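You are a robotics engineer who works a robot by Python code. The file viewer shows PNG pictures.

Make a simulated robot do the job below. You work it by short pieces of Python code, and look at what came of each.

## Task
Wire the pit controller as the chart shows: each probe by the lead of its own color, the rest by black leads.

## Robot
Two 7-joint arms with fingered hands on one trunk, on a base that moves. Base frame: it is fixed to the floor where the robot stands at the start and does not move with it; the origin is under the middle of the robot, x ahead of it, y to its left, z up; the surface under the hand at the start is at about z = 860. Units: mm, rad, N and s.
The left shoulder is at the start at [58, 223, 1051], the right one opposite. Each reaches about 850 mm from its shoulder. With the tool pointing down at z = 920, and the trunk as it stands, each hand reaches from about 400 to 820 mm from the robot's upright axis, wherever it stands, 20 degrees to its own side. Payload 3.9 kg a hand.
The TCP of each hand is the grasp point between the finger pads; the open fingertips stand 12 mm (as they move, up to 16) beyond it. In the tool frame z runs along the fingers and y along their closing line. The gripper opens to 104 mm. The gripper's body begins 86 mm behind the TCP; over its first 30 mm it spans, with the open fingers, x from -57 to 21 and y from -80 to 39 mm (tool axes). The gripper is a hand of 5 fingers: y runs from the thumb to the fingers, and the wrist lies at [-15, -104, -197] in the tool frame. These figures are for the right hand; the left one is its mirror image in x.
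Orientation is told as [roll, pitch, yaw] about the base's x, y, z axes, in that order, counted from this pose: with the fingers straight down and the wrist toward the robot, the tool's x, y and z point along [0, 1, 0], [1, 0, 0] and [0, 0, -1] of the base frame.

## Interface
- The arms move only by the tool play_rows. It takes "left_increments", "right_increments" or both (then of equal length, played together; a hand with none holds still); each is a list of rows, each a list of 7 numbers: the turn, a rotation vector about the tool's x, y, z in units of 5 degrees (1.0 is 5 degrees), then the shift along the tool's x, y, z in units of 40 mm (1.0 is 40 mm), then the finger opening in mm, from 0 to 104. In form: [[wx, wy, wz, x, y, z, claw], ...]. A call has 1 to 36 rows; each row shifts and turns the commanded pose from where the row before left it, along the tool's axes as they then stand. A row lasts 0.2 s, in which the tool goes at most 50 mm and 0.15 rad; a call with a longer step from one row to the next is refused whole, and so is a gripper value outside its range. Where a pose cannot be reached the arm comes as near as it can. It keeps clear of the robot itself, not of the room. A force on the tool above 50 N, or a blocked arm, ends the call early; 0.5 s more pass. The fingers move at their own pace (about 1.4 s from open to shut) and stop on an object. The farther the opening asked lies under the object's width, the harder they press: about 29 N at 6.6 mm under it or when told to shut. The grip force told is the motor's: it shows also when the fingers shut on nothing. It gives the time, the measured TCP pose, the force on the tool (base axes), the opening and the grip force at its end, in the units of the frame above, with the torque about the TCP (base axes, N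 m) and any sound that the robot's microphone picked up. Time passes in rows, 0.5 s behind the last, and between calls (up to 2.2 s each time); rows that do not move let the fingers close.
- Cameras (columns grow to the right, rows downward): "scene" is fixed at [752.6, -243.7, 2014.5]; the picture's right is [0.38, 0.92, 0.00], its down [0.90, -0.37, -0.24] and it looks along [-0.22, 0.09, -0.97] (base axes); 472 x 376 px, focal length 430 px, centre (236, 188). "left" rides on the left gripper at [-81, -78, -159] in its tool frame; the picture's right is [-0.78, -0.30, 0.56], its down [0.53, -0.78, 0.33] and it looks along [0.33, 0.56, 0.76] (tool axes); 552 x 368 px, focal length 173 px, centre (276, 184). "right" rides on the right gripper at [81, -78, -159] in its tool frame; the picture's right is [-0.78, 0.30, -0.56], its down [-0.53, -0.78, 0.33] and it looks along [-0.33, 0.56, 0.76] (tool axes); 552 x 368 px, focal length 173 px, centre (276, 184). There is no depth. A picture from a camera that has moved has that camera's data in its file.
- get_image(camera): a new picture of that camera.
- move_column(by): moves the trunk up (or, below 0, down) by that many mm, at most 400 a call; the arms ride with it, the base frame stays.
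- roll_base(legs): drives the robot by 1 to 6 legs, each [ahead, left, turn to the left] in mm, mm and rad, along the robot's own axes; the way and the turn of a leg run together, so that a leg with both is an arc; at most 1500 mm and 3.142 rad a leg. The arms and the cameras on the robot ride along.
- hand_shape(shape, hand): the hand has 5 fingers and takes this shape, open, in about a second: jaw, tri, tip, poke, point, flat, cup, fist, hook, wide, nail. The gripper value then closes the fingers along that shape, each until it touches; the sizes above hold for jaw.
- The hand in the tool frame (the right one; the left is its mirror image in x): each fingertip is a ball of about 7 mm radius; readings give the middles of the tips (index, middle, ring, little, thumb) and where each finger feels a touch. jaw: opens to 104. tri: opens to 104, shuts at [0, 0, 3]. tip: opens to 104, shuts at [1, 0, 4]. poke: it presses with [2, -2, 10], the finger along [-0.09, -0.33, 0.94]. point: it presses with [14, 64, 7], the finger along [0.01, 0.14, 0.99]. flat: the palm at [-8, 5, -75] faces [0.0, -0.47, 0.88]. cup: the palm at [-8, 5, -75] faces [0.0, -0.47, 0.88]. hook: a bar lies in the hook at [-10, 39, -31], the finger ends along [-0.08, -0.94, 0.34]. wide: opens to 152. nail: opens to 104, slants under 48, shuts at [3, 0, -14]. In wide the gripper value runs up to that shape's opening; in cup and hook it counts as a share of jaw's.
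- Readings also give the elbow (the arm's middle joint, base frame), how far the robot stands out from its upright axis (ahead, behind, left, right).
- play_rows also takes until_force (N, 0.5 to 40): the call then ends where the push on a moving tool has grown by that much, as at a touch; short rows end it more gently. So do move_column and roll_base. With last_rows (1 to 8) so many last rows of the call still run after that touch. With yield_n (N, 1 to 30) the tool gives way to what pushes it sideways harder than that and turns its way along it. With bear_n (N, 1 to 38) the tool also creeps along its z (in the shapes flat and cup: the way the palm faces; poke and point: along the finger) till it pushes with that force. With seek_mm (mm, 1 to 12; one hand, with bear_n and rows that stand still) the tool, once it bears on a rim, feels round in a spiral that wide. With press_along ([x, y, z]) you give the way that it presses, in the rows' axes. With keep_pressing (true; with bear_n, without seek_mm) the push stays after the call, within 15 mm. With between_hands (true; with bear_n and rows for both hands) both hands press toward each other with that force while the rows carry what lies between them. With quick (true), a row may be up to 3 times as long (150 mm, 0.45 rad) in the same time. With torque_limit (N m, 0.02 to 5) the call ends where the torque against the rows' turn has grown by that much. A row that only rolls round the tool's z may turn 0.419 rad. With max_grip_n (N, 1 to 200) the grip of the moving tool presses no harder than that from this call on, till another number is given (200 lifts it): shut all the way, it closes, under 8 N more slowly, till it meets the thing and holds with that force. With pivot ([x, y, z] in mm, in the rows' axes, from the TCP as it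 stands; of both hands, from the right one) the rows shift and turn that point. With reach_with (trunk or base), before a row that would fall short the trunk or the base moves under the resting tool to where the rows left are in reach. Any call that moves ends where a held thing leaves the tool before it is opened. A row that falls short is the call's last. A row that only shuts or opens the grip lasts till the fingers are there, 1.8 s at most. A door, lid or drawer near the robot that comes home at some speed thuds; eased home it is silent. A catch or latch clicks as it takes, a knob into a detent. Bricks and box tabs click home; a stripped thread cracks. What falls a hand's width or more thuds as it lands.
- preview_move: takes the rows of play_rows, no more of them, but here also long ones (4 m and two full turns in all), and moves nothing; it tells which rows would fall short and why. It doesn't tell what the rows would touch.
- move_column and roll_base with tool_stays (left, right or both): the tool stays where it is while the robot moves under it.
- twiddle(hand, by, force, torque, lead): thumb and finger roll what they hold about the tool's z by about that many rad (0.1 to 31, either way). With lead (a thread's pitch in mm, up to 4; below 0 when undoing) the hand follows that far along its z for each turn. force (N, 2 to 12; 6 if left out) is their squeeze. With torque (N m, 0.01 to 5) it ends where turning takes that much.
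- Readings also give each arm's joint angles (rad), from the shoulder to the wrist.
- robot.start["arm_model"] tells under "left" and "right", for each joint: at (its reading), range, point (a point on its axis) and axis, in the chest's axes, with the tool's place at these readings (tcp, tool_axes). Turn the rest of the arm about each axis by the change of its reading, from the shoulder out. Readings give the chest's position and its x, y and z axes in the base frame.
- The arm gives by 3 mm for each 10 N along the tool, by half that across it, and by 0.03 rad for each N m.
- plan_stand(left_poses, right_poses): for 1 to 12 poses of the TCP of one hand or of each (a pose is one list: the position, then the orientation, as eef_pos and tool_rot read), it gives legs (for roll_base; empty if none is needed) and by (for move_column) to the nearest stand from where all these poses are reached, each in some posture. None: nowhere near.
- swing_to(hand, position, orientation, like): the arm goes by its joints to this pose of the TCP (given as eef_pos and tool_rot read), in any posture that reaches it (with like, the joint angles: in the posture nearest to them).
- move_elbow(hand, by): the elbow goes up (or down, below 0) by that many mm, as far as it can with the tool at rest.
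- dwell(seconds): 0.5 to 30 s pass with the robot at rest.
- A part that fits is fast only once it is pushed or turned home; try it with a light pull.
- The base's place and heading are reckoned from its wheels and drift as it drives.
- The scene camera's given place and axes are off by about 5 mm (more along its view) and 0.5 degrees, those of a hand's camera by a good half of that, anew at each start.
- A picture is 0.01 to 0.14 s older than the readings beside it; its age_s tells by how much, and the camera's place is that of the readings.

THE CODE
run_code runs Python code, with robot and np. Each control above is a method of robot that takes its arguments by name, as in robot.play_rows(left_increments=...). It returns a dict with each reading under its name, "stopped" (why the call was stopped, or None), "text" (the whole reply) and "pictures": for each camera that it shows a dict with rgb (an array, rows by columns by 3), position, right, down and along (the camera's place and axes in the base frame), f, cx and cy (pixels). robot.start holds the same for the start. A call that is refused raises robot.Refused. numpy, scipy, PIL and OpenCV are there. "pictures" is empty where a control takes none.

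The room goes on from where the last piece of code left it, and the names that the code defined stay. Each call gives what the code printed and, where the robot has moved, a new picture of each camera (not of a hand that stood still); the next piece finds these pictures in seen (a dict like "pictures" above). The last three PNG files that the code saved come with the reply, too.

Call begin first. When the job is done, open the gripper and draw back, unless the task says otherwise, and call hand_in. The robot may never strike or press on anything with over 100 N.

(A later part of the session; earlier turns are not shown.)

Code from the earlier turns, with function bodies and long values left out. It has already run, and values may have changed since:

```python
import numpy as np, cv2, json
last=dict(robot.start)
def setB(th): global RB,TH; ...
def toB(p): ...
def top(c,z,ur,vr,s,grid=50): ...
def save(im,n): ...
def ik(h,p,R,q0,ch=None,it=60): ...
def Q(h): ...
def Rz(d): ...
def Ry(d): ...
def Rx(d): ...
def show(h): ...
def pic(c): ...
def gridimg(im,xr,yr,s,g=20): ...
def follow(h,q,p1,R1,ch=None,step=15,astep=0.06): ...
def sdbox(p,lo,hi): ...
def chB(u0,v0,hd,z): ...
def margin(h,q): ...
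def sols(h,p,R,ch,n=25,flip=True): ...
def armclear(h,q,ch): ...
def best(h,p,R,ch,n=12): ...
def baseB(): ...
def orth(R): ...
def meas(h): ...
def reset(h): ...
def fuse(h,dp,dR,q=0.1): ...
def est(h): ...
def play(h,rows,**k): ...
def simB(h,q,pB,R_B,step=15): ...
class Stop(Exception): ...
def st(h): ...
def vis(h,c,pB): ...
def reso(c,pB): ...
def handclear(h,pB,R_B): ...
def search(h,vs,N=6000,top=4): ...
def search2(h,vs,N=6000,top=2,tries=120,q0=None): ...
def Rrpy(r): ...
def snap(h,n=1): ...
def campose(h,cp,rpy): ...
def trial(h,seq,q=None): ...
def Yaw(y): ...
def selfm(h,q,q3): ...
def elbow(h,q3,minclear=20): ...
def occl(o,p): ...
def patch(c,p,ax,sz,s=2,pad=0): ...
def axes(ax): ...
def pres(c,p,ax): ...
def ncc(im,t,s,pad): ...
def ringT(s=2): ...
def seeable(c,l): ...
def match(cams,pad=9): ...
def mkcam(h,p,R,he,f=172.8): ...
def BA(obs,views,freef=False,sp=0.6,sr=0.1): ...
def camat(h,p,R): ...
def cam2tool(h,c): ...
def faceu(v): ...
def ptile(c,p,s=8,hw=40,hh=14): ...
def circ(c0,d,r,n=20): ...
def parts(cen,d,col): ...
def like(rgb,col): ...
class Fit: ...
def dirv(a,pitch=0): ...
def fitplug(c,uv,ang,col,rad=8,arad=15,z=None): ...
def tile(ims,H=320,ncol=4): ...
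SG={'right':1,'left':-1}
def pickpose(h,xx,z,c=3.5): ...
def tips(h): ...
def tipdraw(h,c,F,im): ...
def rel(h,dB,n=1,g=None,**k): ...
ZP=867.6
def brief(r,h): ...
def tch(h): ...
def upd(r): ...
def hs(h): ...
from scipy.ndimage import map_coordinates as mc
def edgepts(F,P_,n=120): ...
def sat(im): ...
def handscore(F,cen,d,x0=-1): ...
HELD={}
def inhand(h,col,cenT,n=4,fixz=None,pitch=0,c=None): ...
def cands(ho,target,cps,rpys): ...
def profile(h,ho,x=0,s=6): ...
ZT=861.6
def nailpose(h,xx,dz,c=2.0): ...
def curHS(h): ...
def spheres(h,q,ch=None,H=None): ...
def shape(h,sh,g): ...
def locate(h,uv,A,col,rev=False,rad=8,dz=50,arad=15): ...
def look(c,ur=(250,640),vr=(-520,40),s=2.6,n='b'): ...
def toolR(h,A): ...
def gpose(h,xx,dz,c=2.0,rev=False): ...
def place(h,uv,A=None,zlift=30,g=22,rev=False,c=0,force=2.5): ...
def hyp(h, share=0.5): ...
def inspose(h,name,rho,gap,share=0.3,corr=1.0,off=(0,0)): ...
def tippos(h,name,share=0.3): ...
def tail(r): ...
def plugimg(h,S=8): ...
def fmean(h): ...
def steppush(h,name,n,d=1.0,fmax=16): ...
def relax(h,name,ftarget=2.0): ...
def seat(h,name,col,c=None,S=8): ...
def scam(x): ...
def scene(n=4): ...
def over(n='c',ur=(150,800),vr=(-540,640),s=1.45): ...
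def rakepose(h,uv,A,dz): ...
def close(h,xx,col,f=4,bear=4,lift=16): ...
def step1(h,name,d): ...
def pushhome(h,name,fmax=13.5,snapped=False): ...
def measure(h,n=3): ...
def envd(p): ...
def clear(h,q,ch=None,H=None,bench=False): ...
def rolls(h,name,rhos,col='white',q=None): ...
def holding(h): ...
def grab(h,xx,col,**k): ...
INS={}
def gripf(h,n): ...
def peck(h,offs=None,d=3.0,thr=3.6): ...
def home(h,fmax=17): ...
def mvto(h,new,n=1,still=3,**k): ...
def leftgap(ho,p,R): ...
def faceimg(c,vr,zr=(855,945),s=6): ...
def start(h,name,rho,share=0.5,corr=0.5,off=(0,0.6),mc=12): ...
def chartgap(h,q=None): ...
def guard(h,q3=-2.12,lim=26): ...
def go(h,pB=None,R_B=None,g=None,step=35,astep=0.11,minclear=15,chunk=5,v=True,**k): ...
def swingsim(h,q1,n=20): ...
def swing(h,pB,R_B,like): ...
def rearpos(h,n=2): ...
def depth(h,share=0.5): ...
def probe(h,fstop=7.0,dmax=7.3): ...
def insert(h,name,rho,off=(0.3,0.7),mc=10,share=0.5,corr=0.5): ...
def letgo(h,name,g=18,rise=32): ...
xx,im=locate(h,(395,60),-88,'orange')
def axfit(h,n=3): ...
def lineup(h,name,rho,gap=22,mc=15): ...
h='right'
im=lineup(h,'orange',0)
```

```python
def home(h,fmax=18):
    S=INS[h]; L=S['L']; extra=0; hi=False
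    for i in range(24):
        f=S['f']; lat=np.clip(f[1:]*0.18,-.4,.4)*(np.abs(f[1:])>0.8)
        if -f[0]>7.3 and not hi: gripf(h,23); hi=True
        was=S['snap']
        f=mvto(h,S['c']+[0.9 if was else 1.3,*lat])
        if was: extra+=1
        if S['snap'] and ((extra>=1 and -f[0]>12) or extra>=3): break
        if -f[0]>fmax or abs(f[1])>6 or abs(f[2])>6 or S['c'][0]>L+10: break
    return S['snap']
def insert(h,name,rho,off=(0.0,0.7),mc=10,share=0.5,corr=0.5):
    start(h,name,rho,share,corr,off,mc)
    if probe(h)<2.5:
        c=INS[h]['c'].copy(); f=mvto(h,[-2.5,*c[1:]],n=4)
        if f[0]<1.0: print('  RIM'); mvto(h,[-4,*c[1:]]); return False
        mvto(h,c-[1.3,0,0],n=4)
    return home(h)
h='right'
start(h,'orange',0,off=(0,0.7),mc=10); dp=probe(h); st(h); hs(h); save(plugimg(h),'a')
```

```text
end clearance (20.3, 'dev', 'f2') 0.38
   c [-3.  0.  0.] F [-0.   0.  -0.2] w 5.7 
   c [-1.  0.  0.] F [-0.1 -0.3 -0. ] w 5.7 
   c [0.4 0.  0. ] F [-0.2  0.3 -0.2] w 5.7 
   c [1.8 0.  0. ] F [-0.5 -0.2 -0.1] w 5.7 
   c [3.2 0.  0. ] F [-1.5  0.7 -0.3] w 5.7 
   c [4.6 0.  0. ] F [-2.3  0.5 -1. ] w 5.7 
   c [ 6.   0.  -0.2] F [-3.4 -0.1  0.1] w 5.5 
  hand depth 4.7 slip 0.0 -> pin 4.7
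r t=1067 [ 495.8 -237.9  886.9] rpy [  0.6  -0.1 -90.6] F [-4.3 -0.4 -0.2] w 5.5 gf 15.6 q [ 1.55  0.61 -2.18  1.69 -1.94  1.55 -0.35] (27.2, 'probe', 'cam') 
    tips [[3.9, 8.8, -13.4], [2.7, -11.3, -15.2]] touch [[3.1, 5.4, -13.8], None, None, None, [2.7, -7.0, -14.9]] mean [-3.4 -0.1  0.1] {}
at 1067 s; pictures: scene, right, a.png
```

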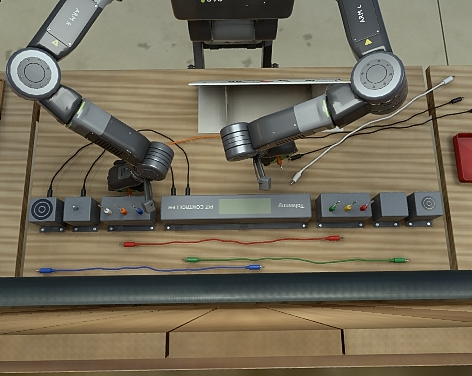

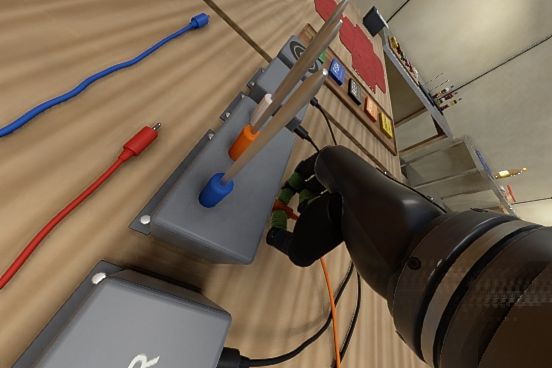

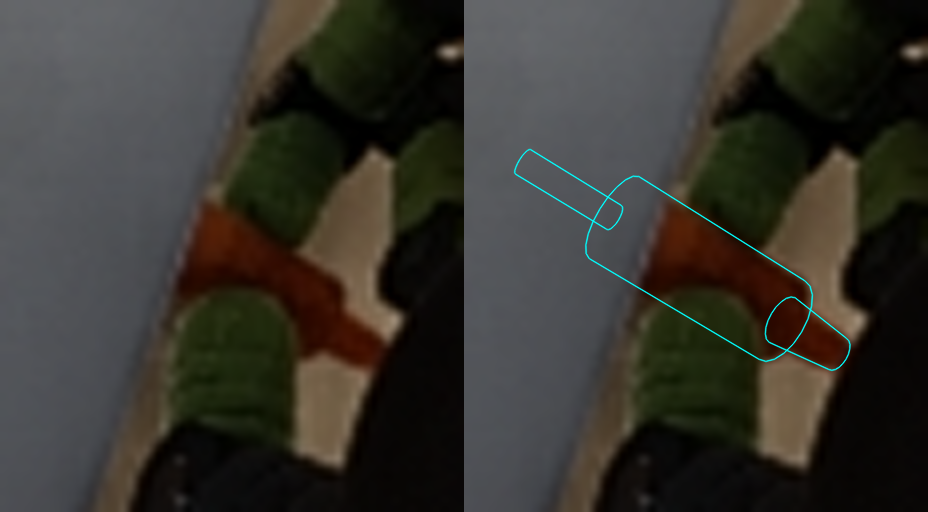

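```python
h='right'
ok=home(h); print(ok); st(h); hs(h)
if ok:
    letgo(h,'orange',g=20); p,R=est(h); go(h,p+[-70,0,15],R,step=25); save(seat(h,'orange','orange'),'a')
else: save(plugimg(h),'a')
```

```text
c [ 7.3  0.  -0.2] F [-4.4  0.1 -0.1] w 5.5 
   c [ 8.6  0.  -0.2] F [-2.9  0.4  0. ] w 5.4 
   c [ 9.9  0.  -0.2] F [-4.7  0.6 -0.1] w 5.5 
   c [11.2  0.  -0.2] F [-6.2  0.6  0.2] w 5.5 
   c [12.5  0.  -0.2] F [-6.9  0.4  0.2] w 5.5 
   c [13.8  0.  -0.2] F [-7.5  0.4  0.2] w 5.5 
   c [15.1  0.  -0.2] F [-10.2   0.5   0.3] w 6.1 
   c [16.4  0.  -0.2] F [-11.9   0.3  -0.1] w 6.1 
   c [17.7  0.  -0.2] F [-9.5  0.4  0.6] w 6.2 snap
   c [18.6  0.  -0.2] F [-8.5  0.4  0.6] w 6.2 
   c [19.5  0.  -0.2] F [-9.5  0.8  1. ] w 6.2 
   c [20.4  0.1 -0. ] F [-12.    1.5   1.4] w 5.9 
True
r t=1080 [ 506.5 -237.9  886.4] rpy [  0.4  -0.2 -90.6] F [-11.6   1.2   1.8] w 5.9 gf 22.6 q [ 1.55  0.59 -2.17  1.64 -1.93  1.55 -0.39] (19.1, 'dev', 'f2') 
    tips [[4.6, 7.9, -14.4], [2.1, -11.3, -14.7]] touch [[2.6, 3.5, -14.5], None, None, None, [3.3, -7.4, -15.3]] mean [-12.    1.5   1.4] {}
   c [16.9  0.1 -0. ] F [-6.1  1.2 -0.6] w 5.8 
   c [13.8  0.1 -0. ] F [-0.5  1.7 -0.6] w 5.8 
    tips [[4.1, 16.8, -14.1], [3.6, -18.4, -15.1]] touch None mean [0.6 0.6 0.1] {}
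r t=1085 [ 501.7 -238.3  918.5] rpy [  0.5  -0.1 -90.6] F [-0.6  0.9 -0.2] w 20.3 gf 0.0 q [ 1.61  0.63 -2.15  1.73 -1.91  1.6  -0.38] (26.5, 'dev', 'f1') 
r t=1086 [ 431.3 -238.1  934.2] rpy [  0.6  -0.1 -90.6] F [-1.1  0.   0.2] w 20.3 gf 0.1 q [ 1.66  0.73 -2.19  2.02 -1.93  1.67 -0.2 ] (72.2, 'chart', 'wrist') 
  seat orange gap -2.00 score 0.54 cam [-12.  79. 192.]
at 1086 s; pictures: scene, right, a.png
```

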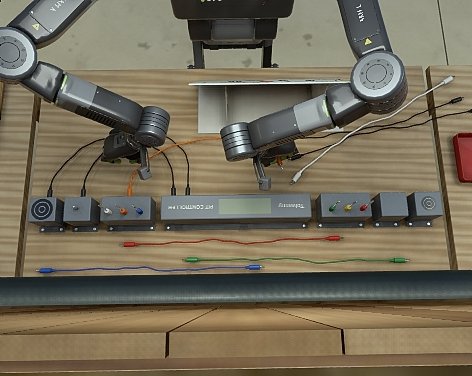

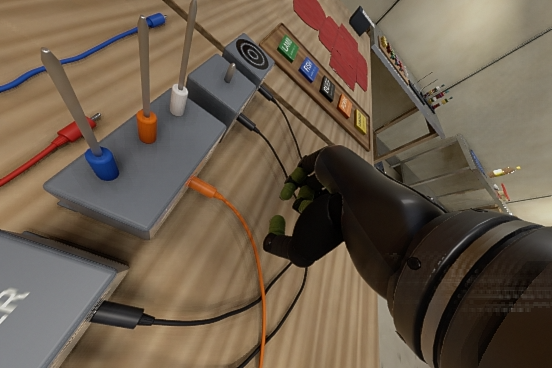

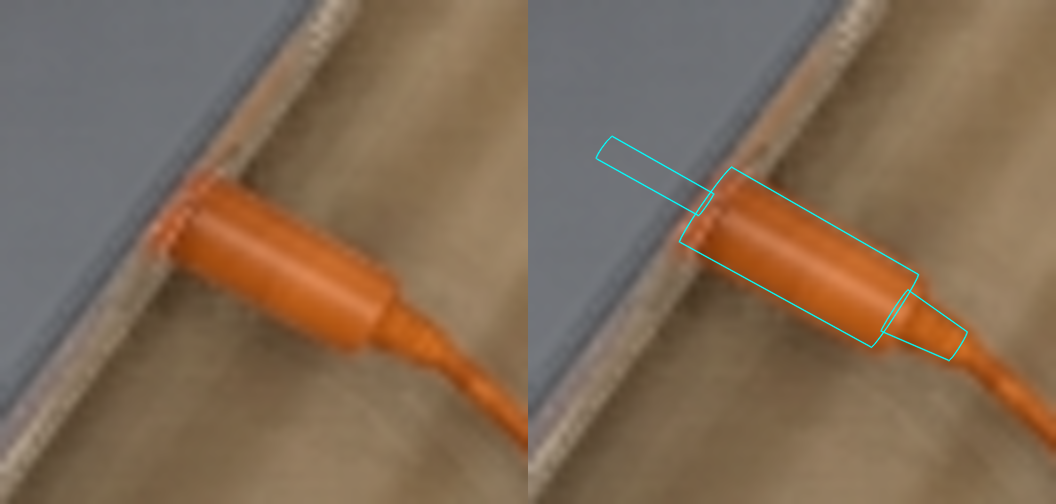

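```python
go('right',(410,-340,1000),Yaw(-90))
h='left'; reset(h); assert holding(h)
go(h,(430,60,930),Rx(-22)@Yaw(98),step=22,v=False)
go(h,(435,-30,905),Rx(-25)@Yaw(90),step=22,v=False)
im=lineup(h,'6',25); save(im,'a')
ok=insert(h,'6',25,off=(0.9,0.5)); print(ok); st(h); hs(h); save(plugimg(h),'b')
```

```text
r t=1088 [ 410.5 -338.1 1000.3] rpy [ -0.1   0.1 -90. ] F [ 0.9  0.1 -0.3] w 20.3 gf 0.0 q [ 1.89  1.11 -2.24  2.15 -1.99  1.74 -0.52] (133.9, 'probe', 'cam') 
l t=1092 [472.5 -49.2 886.5] rpy [-0.1 24.9 89.6] F [ 0.5  0.4 -0.2] w 6.5 gf 12.2 q [ 1.35 -0.09 -1.83  1.28 -1.76  1.49 -0.15] (24.9, 'chart', 'upper') 
  inhand [ -4.98  -1.33 -14.57] yaw -2.0 tip [-32.96  -2.3  -14.57] score 1.35
  inhand [ -4.87  -1.24 -14.57] yaw -2.1 tip [-32.85  -2.29 -14.57] score 1.37
  inhand [ -4.87  -1.21 -14.57] yaw -2.4 tip [-32.84  -2.38 -14.57] score 1.38
  touch [[-4.8, 4.0, -13.9], [-5.0, -8.2, -15.0]] tips [[-4.6, 9.3, -14.1], [-5.0, -12.8, -15.2]] za -15.6 zb -14.5 -> [ -5.1  -1.4 -14.9]
  axial shift 0.75 cen [ -5.8  -1.5 -14.9] tip [-33.8  -2.5 -14.9]
   (elbow up 60)
  end clearance (17.7, 'dev', 'f6') 0.22
   c [-3.  0.  0.] F [ 0.2 -0.1 -0.1] w 6.4 
   c [-1.  0.  0.] F [ 0.3 -0.   0.2] w 6.4 
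   c [0.4 0.  0. ] F [-0.3 -0.3 -0.6] w 6.1 
   c [1.8 0.  0. ] F [-1.5 -0.4 -0.3] w 6.1 
   c [3.2 0.  0. ] F [-1.3  0.3 -1. ] w 6.0 
   c [ 4.6  0.  -0.2] F [-3.1  1.3 -0.9] w 6.0 
   c [ 6.   0.3 -0.4] F [-3.9  1.1 -1.2] w 6.0 
  hand depth 4.7 slip 1.5 -> pin 3.2
   c [ 7.3  0.5 -0.6] F [-2.6  1.4 -1.3] w 6.0 
   c [ 8.6  0.7 -0.9] F [-3.8  0.6 -0.7] w 6.0 
   (elbow up 55)
   c [ 9.9  0.7 -0.9] F [-4.6  0.7 -0.2] w 6.0 
   c [11.2  0.7 -0.9] F [-6.   1.1 -0.8] w 6.0 
   c [12.5  0.9 -0.9] F [-7.1  1.2 -0.9] w 6.0 
   c [13.8  1.1 -1. ] F [-8.5  1.1 -0.5] w 5.9 
   c [15.1  1.3 -1. ] F [-9.4 -0.2 -0.3] w 5.3 
   c [16.4  1.3 -1. ] F [-10.9   0.    0.3] w 5.2 
   c [17.7  1.3 -1. ] F [-8.9 -0.3  0.6] w 5.2 snap
   c [18.6  1.3 -1. ] F [-9.  -0.4  0.3] w 5.2 
   c [19.5  1.3 -1. ] F [-9.2  0.8  0.1] w 5.2 
   c [20.4  1.3 -1. ] F [-8.9  0.3  0.4] w 5.2 
True
l t=1116 [507.6 -47.9 887.8] rpy [-0.9 25.3 90.2] F [-9.1  1.3  0.8] w 5.2 gf 23.6 q [ 1.36 -0.12 -1.85  1.13 -1.72  1.45 -0.25] (16.8, 'dev', 'f4') 
    tips [[-4.2, 9.6, -14.1], [-2.7, -11.9, -15.2]] touch [[-3.2, 5.0, -14.3], None, None, None, [-2.7, -6.8, -14.7]] mean [-8.9  0.3  0.4] {}
at 1116 s; pictures: scene, right, left, a.png, b.png
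```

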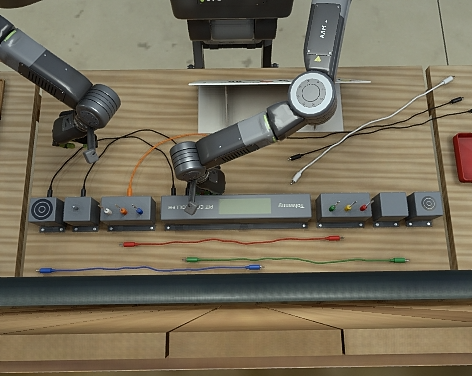

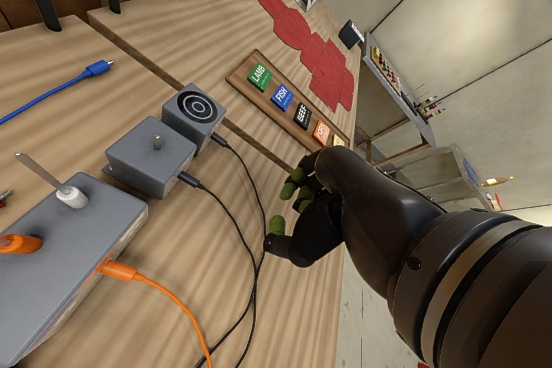

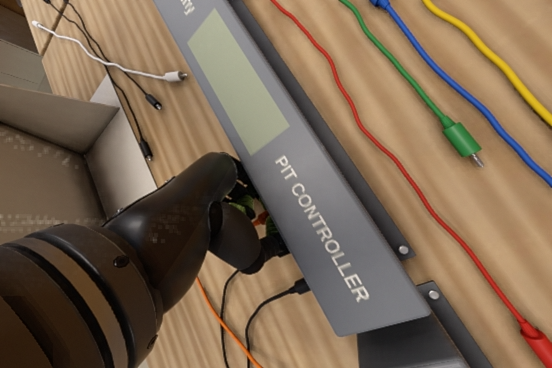

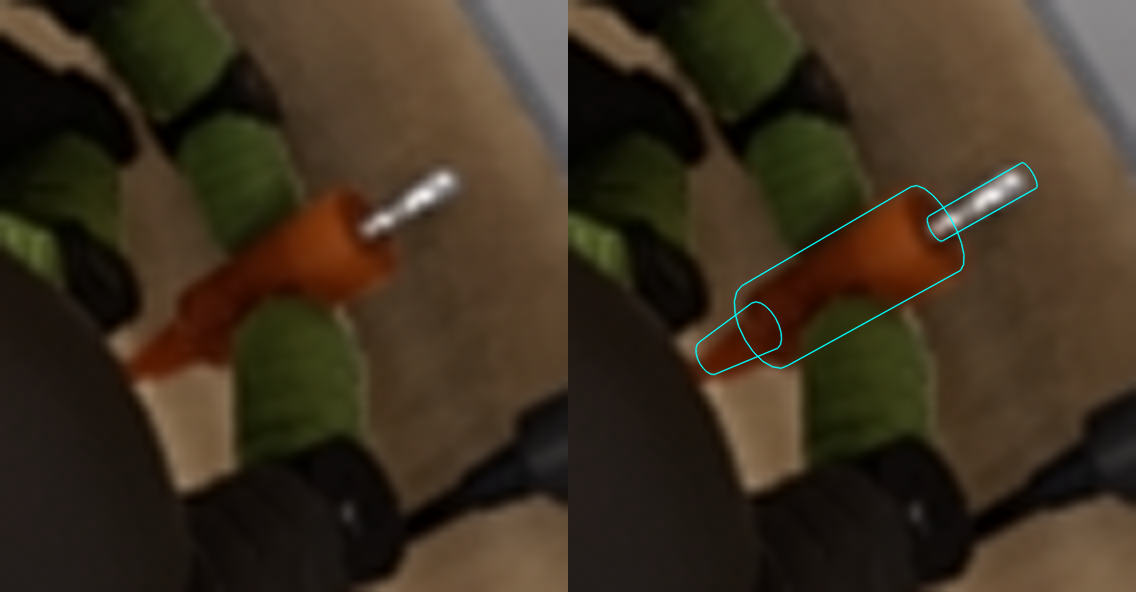

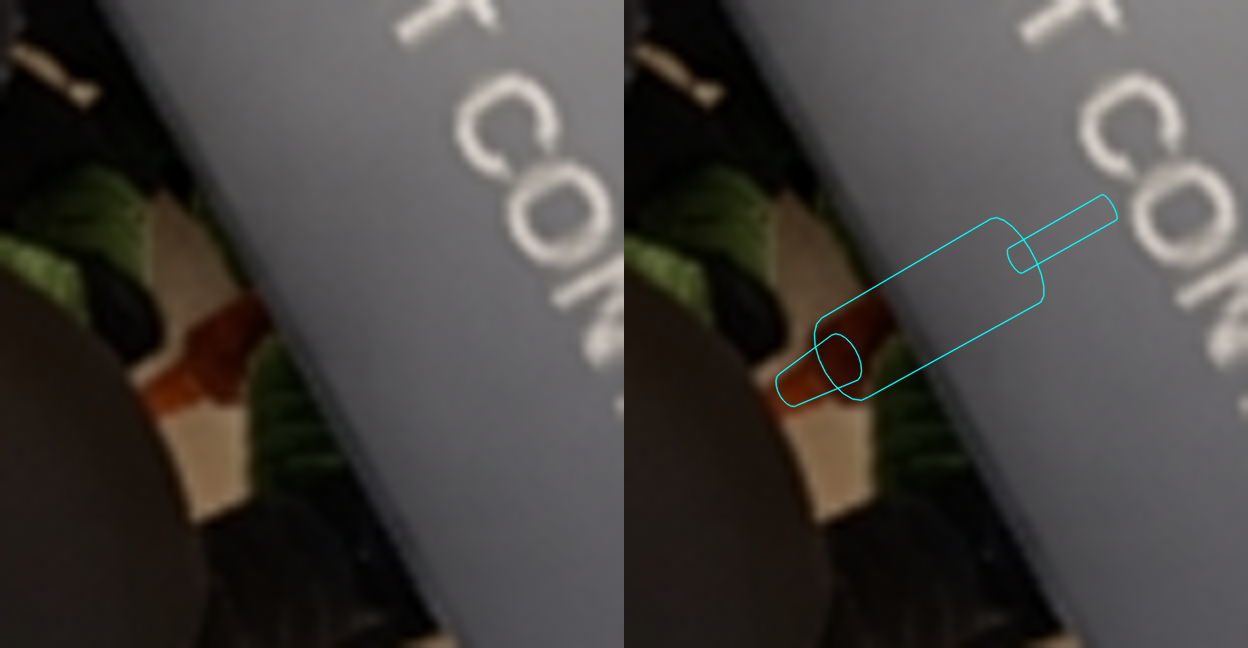

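```python
h='left'
for i in range(3):
    f=mvto(h,INS[h]['c']+[0.8,0,0])
    if -f[0]>11: break
letgo(h,'6',g=18); guard(h); p,R=est(h); go(h,p+[-65,10,15],R,step=25); save(seat(h,'6','orange'),'a')
go(h,(445,150,970),Rx(-10)@Yaw(95),g=22,v=False); go(h,(450,400,1030),Yaw(90))
over()
```

```text
c [21.2  1.3 -1. ] F [-11.2   0.   -0. ] w 5.2 
   c [17.7  1.3 -1. ] F [-6.4 -0.7 -0.4] w 5.3 
   (elbow up 58)
   c [14.5  1.3 -1. ] F [-1.9 -1.6  0.2] w 5.5 
   c [13.6  1.3 -1. ] F [ 0.7 -3.   0.5] w 5.6 
    tips [[-2.3, 17.3, -14.5], [-2.6, -16.8, -15.4]] touch None mean [ 0.2 -0.8  0.3] {}
l t=1125 [503.  -33.7 915.7] rpy [-0.9 25.2 90.2] F [0.1 0.7 0.2] w 19.0 gf 0.0 q [ 1.47 -0.07 -1.91  1.25 -1.62  1.43 -0.2 ] (23.4, 'dev', 'f2') 
l t=1126 [438.2 -23.4 930.7] rpy [-1.  25.2 90.2] F [-0.5 -0.4  0.3] w 19.0 gf 0.1 q [ 1.48  0.01 -1.85  1.57 -1.67  1.49  0.03] (51.1, 'chart', 'wrist') 
  seat 6 gap 1.00 score 0.45 cam [ -5.  18. 207.]
l t=1130 [ 450.2  400.8 1030.9] rpy [ 0.  0. 90.] F [ 0.7  0.1 -0.5] w 21.6 gf 0.1 q [ 1.9   0.97 -2.13  2.06 -1.85  1.8  -0.52] (81.7, 'chart', 'f19')
at 1130 s; pictures: scene, left, a.png, c.png
```

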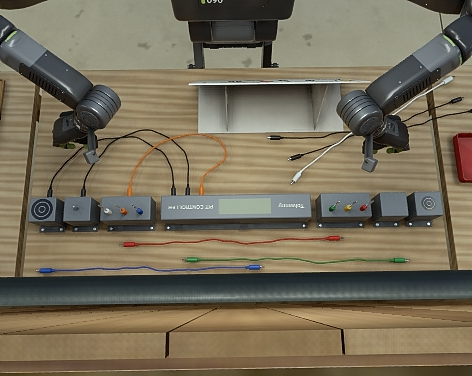

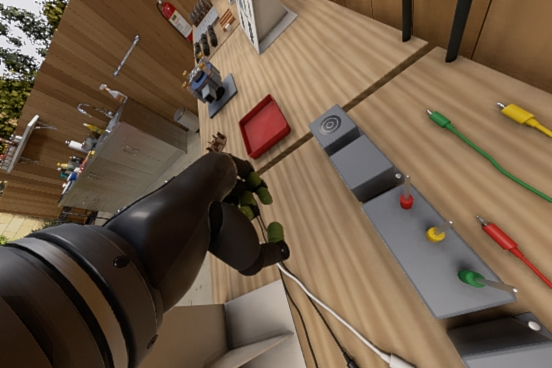

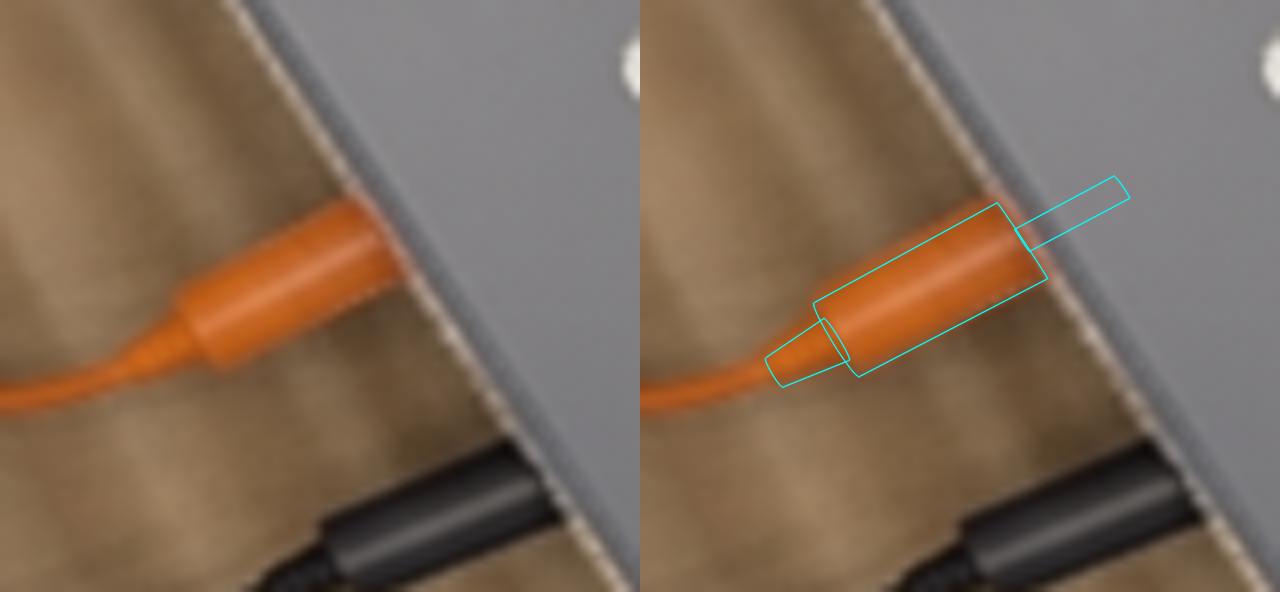

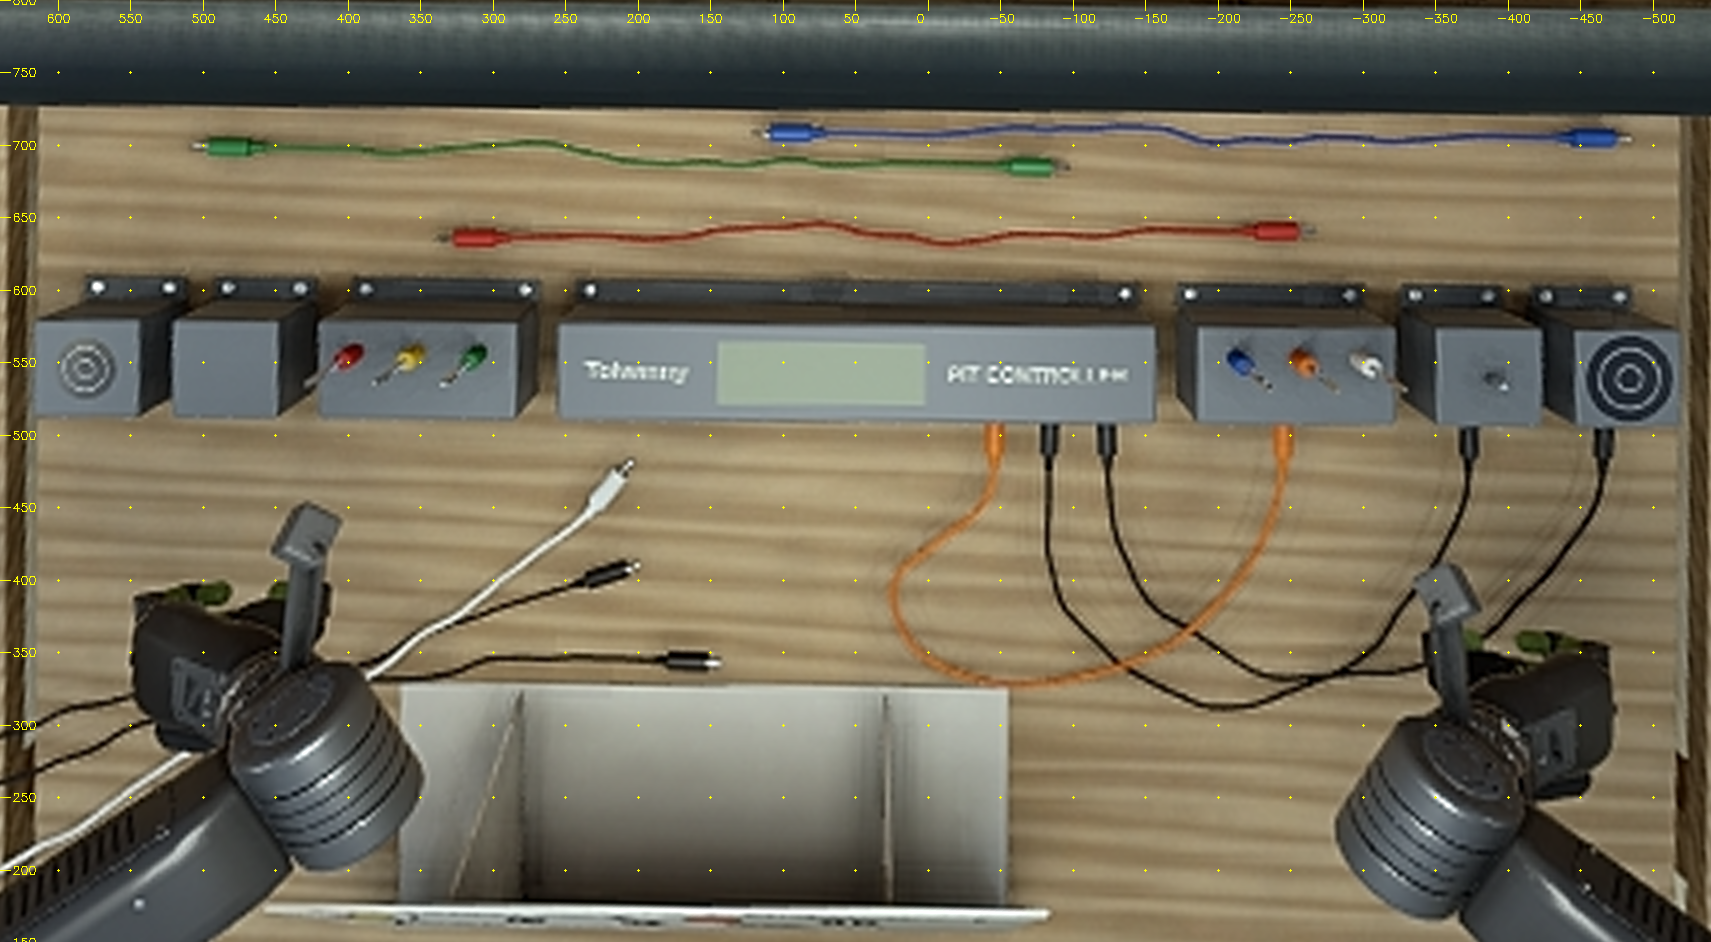

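```python
h='right'; reset(h)
seq=[((470,-320,1080),Ry(-15)@Yaw(-60)),((520,-280,1180),Ry(-45)@Yaw(-30)),((540,-260,1250),Ry(-65)@Yaw(-20))]
q=trial(h,seq)
```

```text
r [ 470 -320 1080] [ 13.  -7. -61.] True (116.0, 'probe', 'f0') 0.19 [ 2.12  1.24 -2.27  2.32 -2.33  1.58 -0.91] sees [-82] [-366] res 0.21
r [ 520 -280 1180] [ 27. -38. -39.] False (117.2, 'probe', 'f0') 0.0 [ 2.48  1.27 -2.57  2.45 -2.86  1.32 -1.02] sees [-280] [-459] res 0.26
r [ 540 -260 1250] [ 36. -58. -41.] False (178.3, 'chart', 'wrist') 0.0 [ 2.64  1.02 -2.57  2.45 -2.86  1.41 -0.9 ] sees [] [] res 0.00
at 1130 s; pictures: none, as the robot has not moved
```

```python
h='right'
q0=trial(h,[((480,-250,1090),Yaw(-50)),((620,-130,1080),Yaw(-10)),((700,-119,960),Yaw(-4)),((700,-119,900),Yaw(-4))])
res=[]
for rx in (-60,-30,0,30):
  for ry in (0,-30,-60):
    for yw in (-40,0):
        R=Rx(rx)@Ry(ry)@Yaw(yw); Rm=Rx(rx/2)@Ry(ry/2)@Yaw(yw/2)
        qa=simB(h,q0,np.array([680,-100,1080.]),Yaw(-4),step=40)[0][-1]
        a=simB(h,qa,np.array([660,-60,1280.]),Rm,step=40); b=simB(h,a[0][-1],np.array([640,0,1500.]),R,step=40); c_=simB(h,b[0][-1],np.array([480,100,1500.]),R,step=40)
        print(rx,ry,yw,[(x[1],round(x[2][0]),round(x[3],2)) for x in (a,b,c_)],c_[0][-1].round(1))
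```

```text
r [ 480 -250 1090] [  0.   0. -50.] True (94.8, 'probe', 'f1') 0.28 [ 2.1   0.97 -2.15  2.18 -1.99  1.59 -1.09] sees [-44] [-366] res 0.10
r [ 620 -130 1080] [  0.   0. -10.] True (61.3, 'probe', 'f0') 0.37 [ 1.93  0.64 -2.06  1.72 -1.98  1.07 -1.74] sees [67] [-459] res 0.07
r [ 700 -119  960] [ 0.  0. -4.] True (36.6, 'wall', 'f4') 0.48 [ 1.64  0.44 -2.09  1.25 -2.02  0.77 -1.93] sees [] [] res 0.00
r [ 700 -119  900] [ 0.  0. -4.] True (36.6, 'wall', 'f4') 0.45 [ 1.52  0.4  -2.11  1.15 -2.1   0.69 -1.87] sees [] [] res 0.00
-60 0 -40 [(True, 60, 0.4), (False, 82, 0.0), (False, 151, 0.0)] [ 2.7 -0.4 -2.1  1.  -1.6  2.  -2.2]
-60 0 0 [(True, 60, 0.53), (False, 80, 0.0), (False, 149, 0.0)] [ 2.5 -0.4 -1.8  0.7 -1.7  2.  -3. ]
-60 -30 -40 [(True, 63, 0.49), (True, 97, 0.25), (True, 161, 0.07)] [ 2.7 -0.3 -1.9  1.3 -2.   1.9 -2. ]
-60 -30 0 [(True, 62, 0.53), (True, 95, 0.22), (True, 155, 0.23)] [ 2.7 -0.2 -1.8  1.3 -1.7  1.7 -2.6]
-60 -60 -40 [(True, 65, 0.46), (True, 112, 0.24), (True, 179, 0.22)] [ 2.7 -0.  -1.8  1.8 -2.3  1.8 -1.6]
-60 -60 0 [(True, 65, 0.48), (True, 111, 0.41), (True, 177, 0.18)] [ 2.8  0.1 -1.8  1.9 -2.1  1.3 -2.3]
-30 0 -40 [(True, 60, 0.49), (False, 81, 0.05), (False, 168, 0.0)] [ 2.7 -0.4 -2.1  0.7 -1.3  2.  -2. ]
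-30 0 0 [(True, 60, 0.55), (False, 80, 0.0), (False, 143, 0.0)] [ 2.5 -0.4 -1.8  0.  -1.5  2.  -3. ]
-30 -30 -40 [(True, 63, 0.54), (True, 97, 0.32), (True, 161, 0.06)] [ 2.7 -0.2 -1.8  1.2 -1.8  1.9 -1.6]
-30 -30 0 [(True, 63, 0.54), (True, 95, 0.5), (True, 155, 0.28)] [ 2.7 -0.  -1.7  1.4 -1.7  1.6 -2.2]
-30 -60 -40 [(True, 65, 0.52), (True, 112, 0.38), (True, 179, 0.09)] [ 2.6 -0.  -1.7  1.7 -2.2  1.9 -1.3]
-30 -60 0 [(True, 65, 0.53), (True, 111, 0.4), (True, 177, 0.28)] [ 2.7  0.2 -1.8  1.9 -2.2  1.4 -1.9]
0 0 -40 [(True, 60, 0.56), (False, 81, 0.16), (True, 168, 0.0)] [ 2.6 -0.3 -2.   0.5 -1.1  2.  -1.9]
0 0 0 [(True, 60, 0.56), (False, 80, 0.34), (True, 142, 0.3)] [ 2.6 -0.  -1.6  0.9 -1.2  1.7 -2.2]
0 -30 -40 [(True, 62, 0.55), (True, 96, 0.43), (True, 161, 0.14)] [ 2.6 -0.1 -1.7  1.3 -1.6  1.9 -1.2]
0 -30 0 [(True, 63, 0.55), (True, 95, 0.54), (True, 155, 0.32)] [ 2.6  0.2 -1.6  1.5 -1.7  1.5 -1.8]
0 -60 -40 [(True, 65, 0.54), (True, 112, 0.41), (True, 179, 0.02)] [ 2.5 -0.  -1.6  1.7 -2.1  2.  -0.8]
0 -60 0 [(True, 65, 0.54), (True, 111, 0.33), (True, 177, 0.37)] [ 2.6  0.2 -1.7  1.9 -2.3  1.6 -1.4]
30 0 -40 [(True, 60, 0.57), (False, 81, 0.27), (True, 150, 0.23)] [ 2.5  0.1 -1.6  1.  -1.1  1.8 -1.3]
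30 0 0 [(True, 60, 0.58), (True, 80, 0.61), (True, 129, 0.49)] [ 2.5  0.3 -1.6  1.3 -1.2  1.3 -1.8]
30 -30 -40 [(True, 62, 0.56), (True, 96, 0.55), (True, 161, 0.33)] [ 2.6  0.1 -1.6  1.4 -1.5  1.7 -0.8]
30 -30 0 [(True, 63, 0.56), (True, 95, 0.62), (True, 155, 0.39)] [ 2.6  0.4 -1.6  1.7 -1.8  1.3 -1.3]
30 -60 -40 [(True, 64, 0.55), (True, 112, 0.4), (True, 179, 0.02)] [ 2.5  0.  -1.5  1.7 -2.   2.  -0.4]
30 -60 0 [(True, 65, 0.55), (True, 111, 0.28), (True, 177, 0.24)] [ 2.4  0.2 -1.6  2.  -2.3  1.8 -0.9]
at 1130 s; pictures: none, as the robot has not moved
```

```python
h='right'
go(h,(470,-270,1090),Yaw(-55),v=False)
upd(robot.hand_shape(shape='poke',hand=h)); reset(h); print(tips(h))
def pokepose(h,uv,yaw,dz,roll=0):
    R=Yaw(yaw)@Rx(roll); return np.r_[uv,ZT+7+dz]-R@np.array([SG[h]*2,-1,3.4]),R
seq=[((620,-130,1080),Yaw(-35)),pokepose(h,(700,-150),-35,90)]
q=trial(h,seq+[pokepose(h,(726,-168),-35,1),pokepose(h,(656,-168),-35,1)])
for p,R in seq: go(h,p,R,v=False)
st(h); c=snap(h,3); save(top(c,ZP,(580,830),(-420,60),2.6),'b')
```

```text
[[  2.    4.6   5.2]
 [ -8.9  -3.5 -41. ]
 [-25.3  -7.5 -53.9]
 [-39.4  -7.9 -56.1]
 [ 10.4   0.9 -37.7]]
r [ 620 -130 1080] [  0.   0. -35.] True (42.2, 'probe', 'f0') 0.37 [ 1.92  0.51 -2.05  1.64 -1.94  1.35 -1.34] sees [67] [-280] res 0.21
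r [ 700. -152.  962.] [  0.   0. -35.] True (46.0, 'wall', 'f6') 0.46 [ 1.63  0.37 -2.1   1.17 -2.02  1.08 -1.47] sees [-198] [-366] res 0.58
r [ 726. -170.  873.] [  0.   0. -35.] True (20.0, 'wall', 'f6') 0.45 [ 1.42  0.25 -2.11  0.81 -2.02  0.9  -1.57] sees [] [] res 0.00
r [ 656. -170.  873.] [  0.   0. -35.] True (14.4, 'probe', 'f21') 0.38 [ 1.51  0.42 -2.19  1.28 -2.2   1.   -1.25] sees [-198] [-240] res 0.83
r t=1138 [ 697.9 -150.6  961.8] rpy [  0.3   0.  -34.9] F [-0.1  0.2  0.3] w 0.0 gf 0.1 q [ 1.62  0.39 -2.07  1.21 -2.06  1.1  -1.45] (50.3, 'wall', 'f6')
at 1138 s; pictures: scene, right, b.png
```

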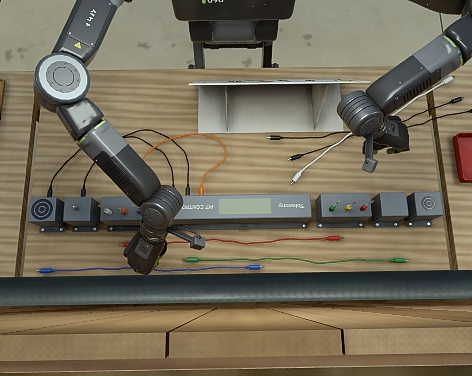

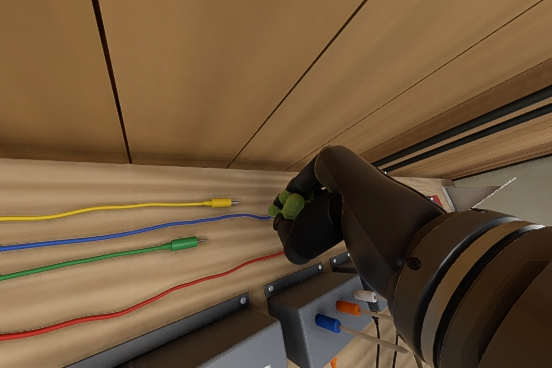

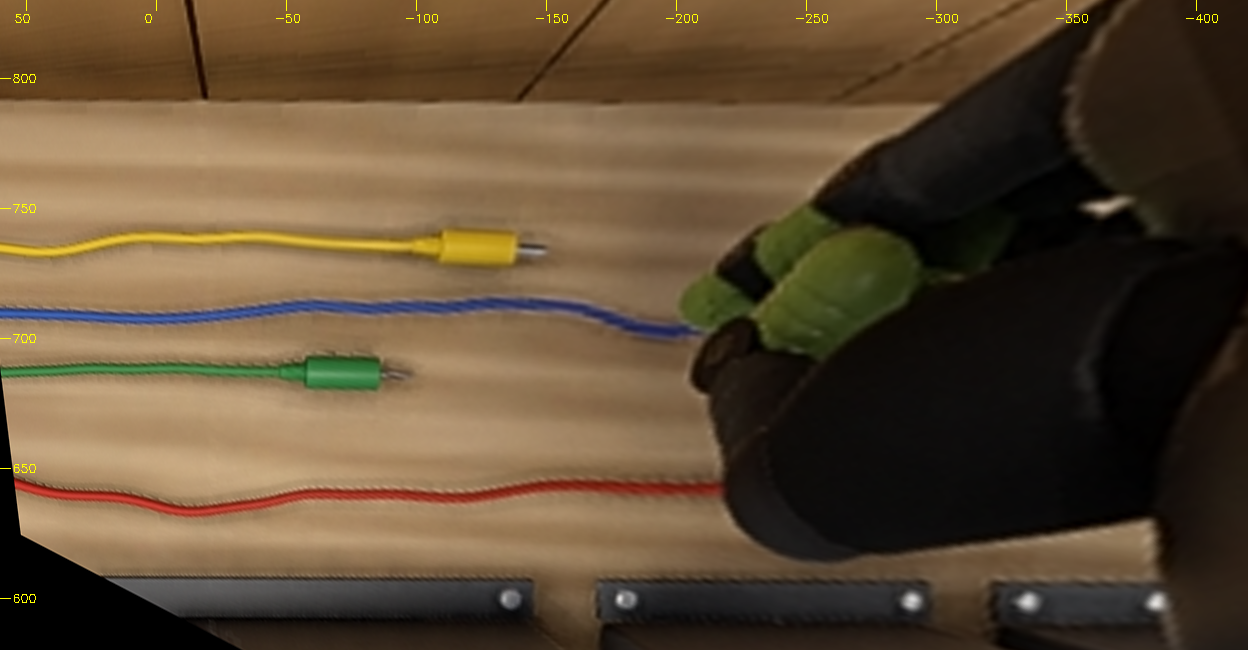

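```python
h='right'; print(tips(h)[0])
TIPC=np.array([2,2,4.5])
def pokepose(h,uv,yaw,dz,roll=0):
    R=Yaw(yaw)@Rx(roll); t=tips(h)[0]*0.5+TIPC*[SG[h],1,1]*0.5 if False else TIPC*[SG[h],1,1]
    return np.r_[uv,ZT+7+dz]-R@t,R
TIPC=np.array(tips(h)[0],float)*[SG[h],1,1]
go(h,*pokepose(h,(728,-168),-35,25),step=25,v=False)
go(h,*pokepose(h,(728,-168),-35,6),step=10,v=False)
rel(h,[0,0,-9],n=6,until_force=2); st(h); hs(h); z0=est(h)[0][2]-pokepose(h,(728,-168),-35,0)[0][2]; print('z0',z0)
dz=max(z0,-1.5)+1.0
go(h,*pokepose(h,(728,-168),-35,dz),v=False)
go(h,*pokepose(h,(662,-166),-35,dz),step=10,minclear=10,until_force=4)
go(h,*pokepose(h,(668,-166),-35,20),step=10,minclear=10,v=False)
go(h,*pokepose(h,(715,-150),-35,60),v=False)
c=snap(h,3); save(top(c,ZP,(580,830),(-300,100),2.6),'b')
q=trial(h,[pokepose(h,(752,-120),-35,25,-12),pokepose(h,(752,-120),-35,2,-12),pokepose(h,(722,-120),-35,2,-12)])
```

```text
[1.9 1.6 3.4]
r t=1142 [ 726.9 -168.5  870.9] rpy [ -0.2  -0.1 -35. ] F [0.  1.3 0.5] w 0.0 gf 0.1 q [ 1.41  0.26 -2.08  0.82 -2.06  0.92 -1.57] (21.4, 'wall', 'f6') stopped in row 6 (right hand): the force on the tool changed by as much as was asked; the commanded pose now lies on the row's line, as far along as the tool got
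    tips [[2.1, 0.1, 2.8], [6.2, -4.2, -41.1]] touch [[4.7, 3.0, 10.4], None, None, None, None] mean None {}
z0 -1.0732859970476056
r t=1146 [ 659.4 -166.1  872. ] rpy [  0.1   0.  -35. ] F [-0.4  0.4 -0.4] w 0.0 gf 0.1 q [ 1.49  0.43 -2.13  1.27 -2.23  1.03 -1.27] (18.7, 'probe', 'f21') 
r [ 749. -120.  897.] [  0. -12. -35.] True (5.2, 'wall', 'f2') 0.43 [ 1.41  0.11 -2.14  0.79 -2.26  1.   -1.34] sees [] [] res 0.00
r [ 749. -120.  874.] [  0. -12. -35.] True (5.2, 'wall', 'f2') 0.42 [ 1.36  0.08 -2.15  0.7  -2.27  0.96 -1.34] sees [] [] res 0.00
r [ 719. -120.  874.] [  0. -12. -35.] True (20.2, 'wall', 'f2') 0.39 [ 1.41  0.17 -2.18  0.95 -2.33  1.04 -1.2 ] sees [] [] res 0.00
at 1147 s; pictures: scene, right, b.png
```

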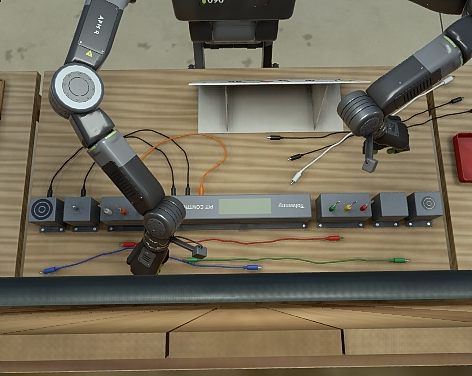

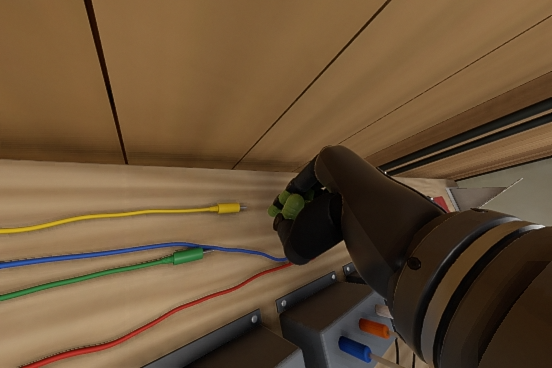

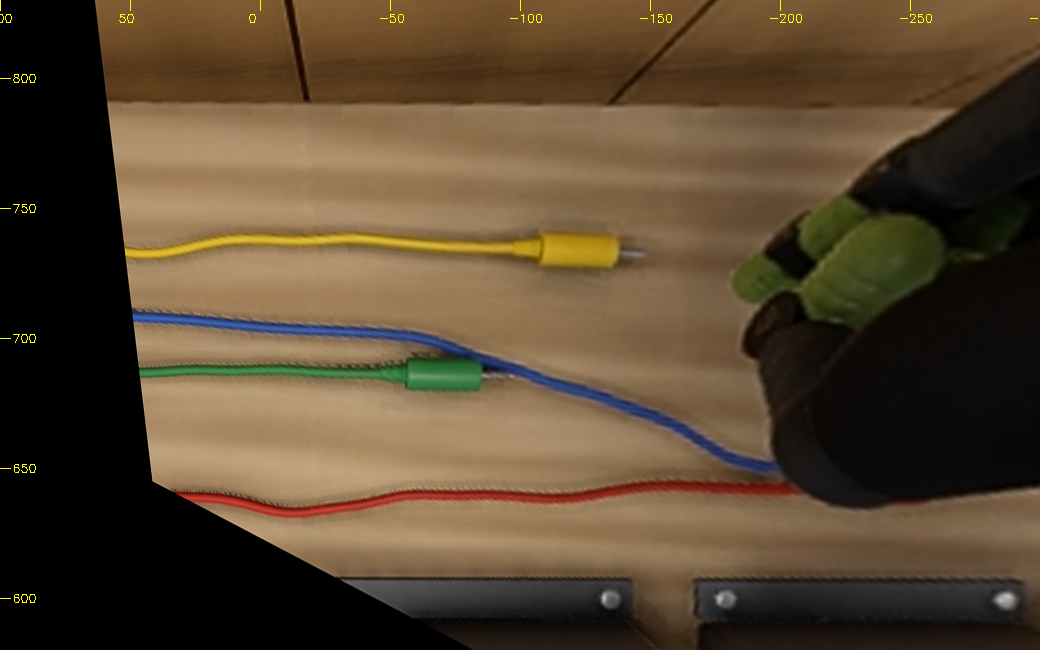

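```python
h='right'
go(h,*pokepose(h,(735,-121),-35,25,-14),step=20,v=False,minclear=8)
go(h,*pokepose(h,(749,-121),-35,18,-14),step=5,minclear=4,until_force=2.5,v=False)
go(h,*pokepose(h,(749,-121),-35,1.5,-14),step=5,minclear=4,until_force=2.5)
go(h,*pokepose(h,(732,-121),-35,1.5,-14),step=4,minclear=4,until_force=3)
go(h,*pokepose(h,(735,-121),-35,22,-14),step=10,minclear=4,v=False)
go(h,(690,-110,990),Yaw(-25),v=False)
c=snap(h,3); save(top(c,ZP,(580,830),(-300,100),2.6),'b')
shape(h,'nail',22); reset(h); st(h)
```

```text
r t=1151 [ 745.7 -121.4  873. ] rpy [  0.  -13.9 -35. ] F [ 0.   0.4 -0.1] w 0.0 gf 0.0 q [ 1.35  0.11 -2.12  0.77 -2.36  1.   -1.28] (10.1, 'wall', 'f2') 
r t=1152 [ 729.1 -120.9  872.8] rpy [  0. -14. -35.] F [ 0.6 -0.5  0. ] w 0.0 gf 0.0 q [ 1.38  0.15 -2.13  0.9  -2.4   1.06 -1.21] (23.5, 'table', 'f14') 
r t=1158 [ 691.7 -108.3  987.6] rpy [ -0.   -0.3 -25.2] F [ 0.  -0.3  0.2] w 21.9 gf 0.1 q [ 1.65  0.38 -2.01  1.29 -2.09  1.11 -1.55] (48.4, 'wall', 'f4')
at 1158 s; pictures: scene, right, b.png
```

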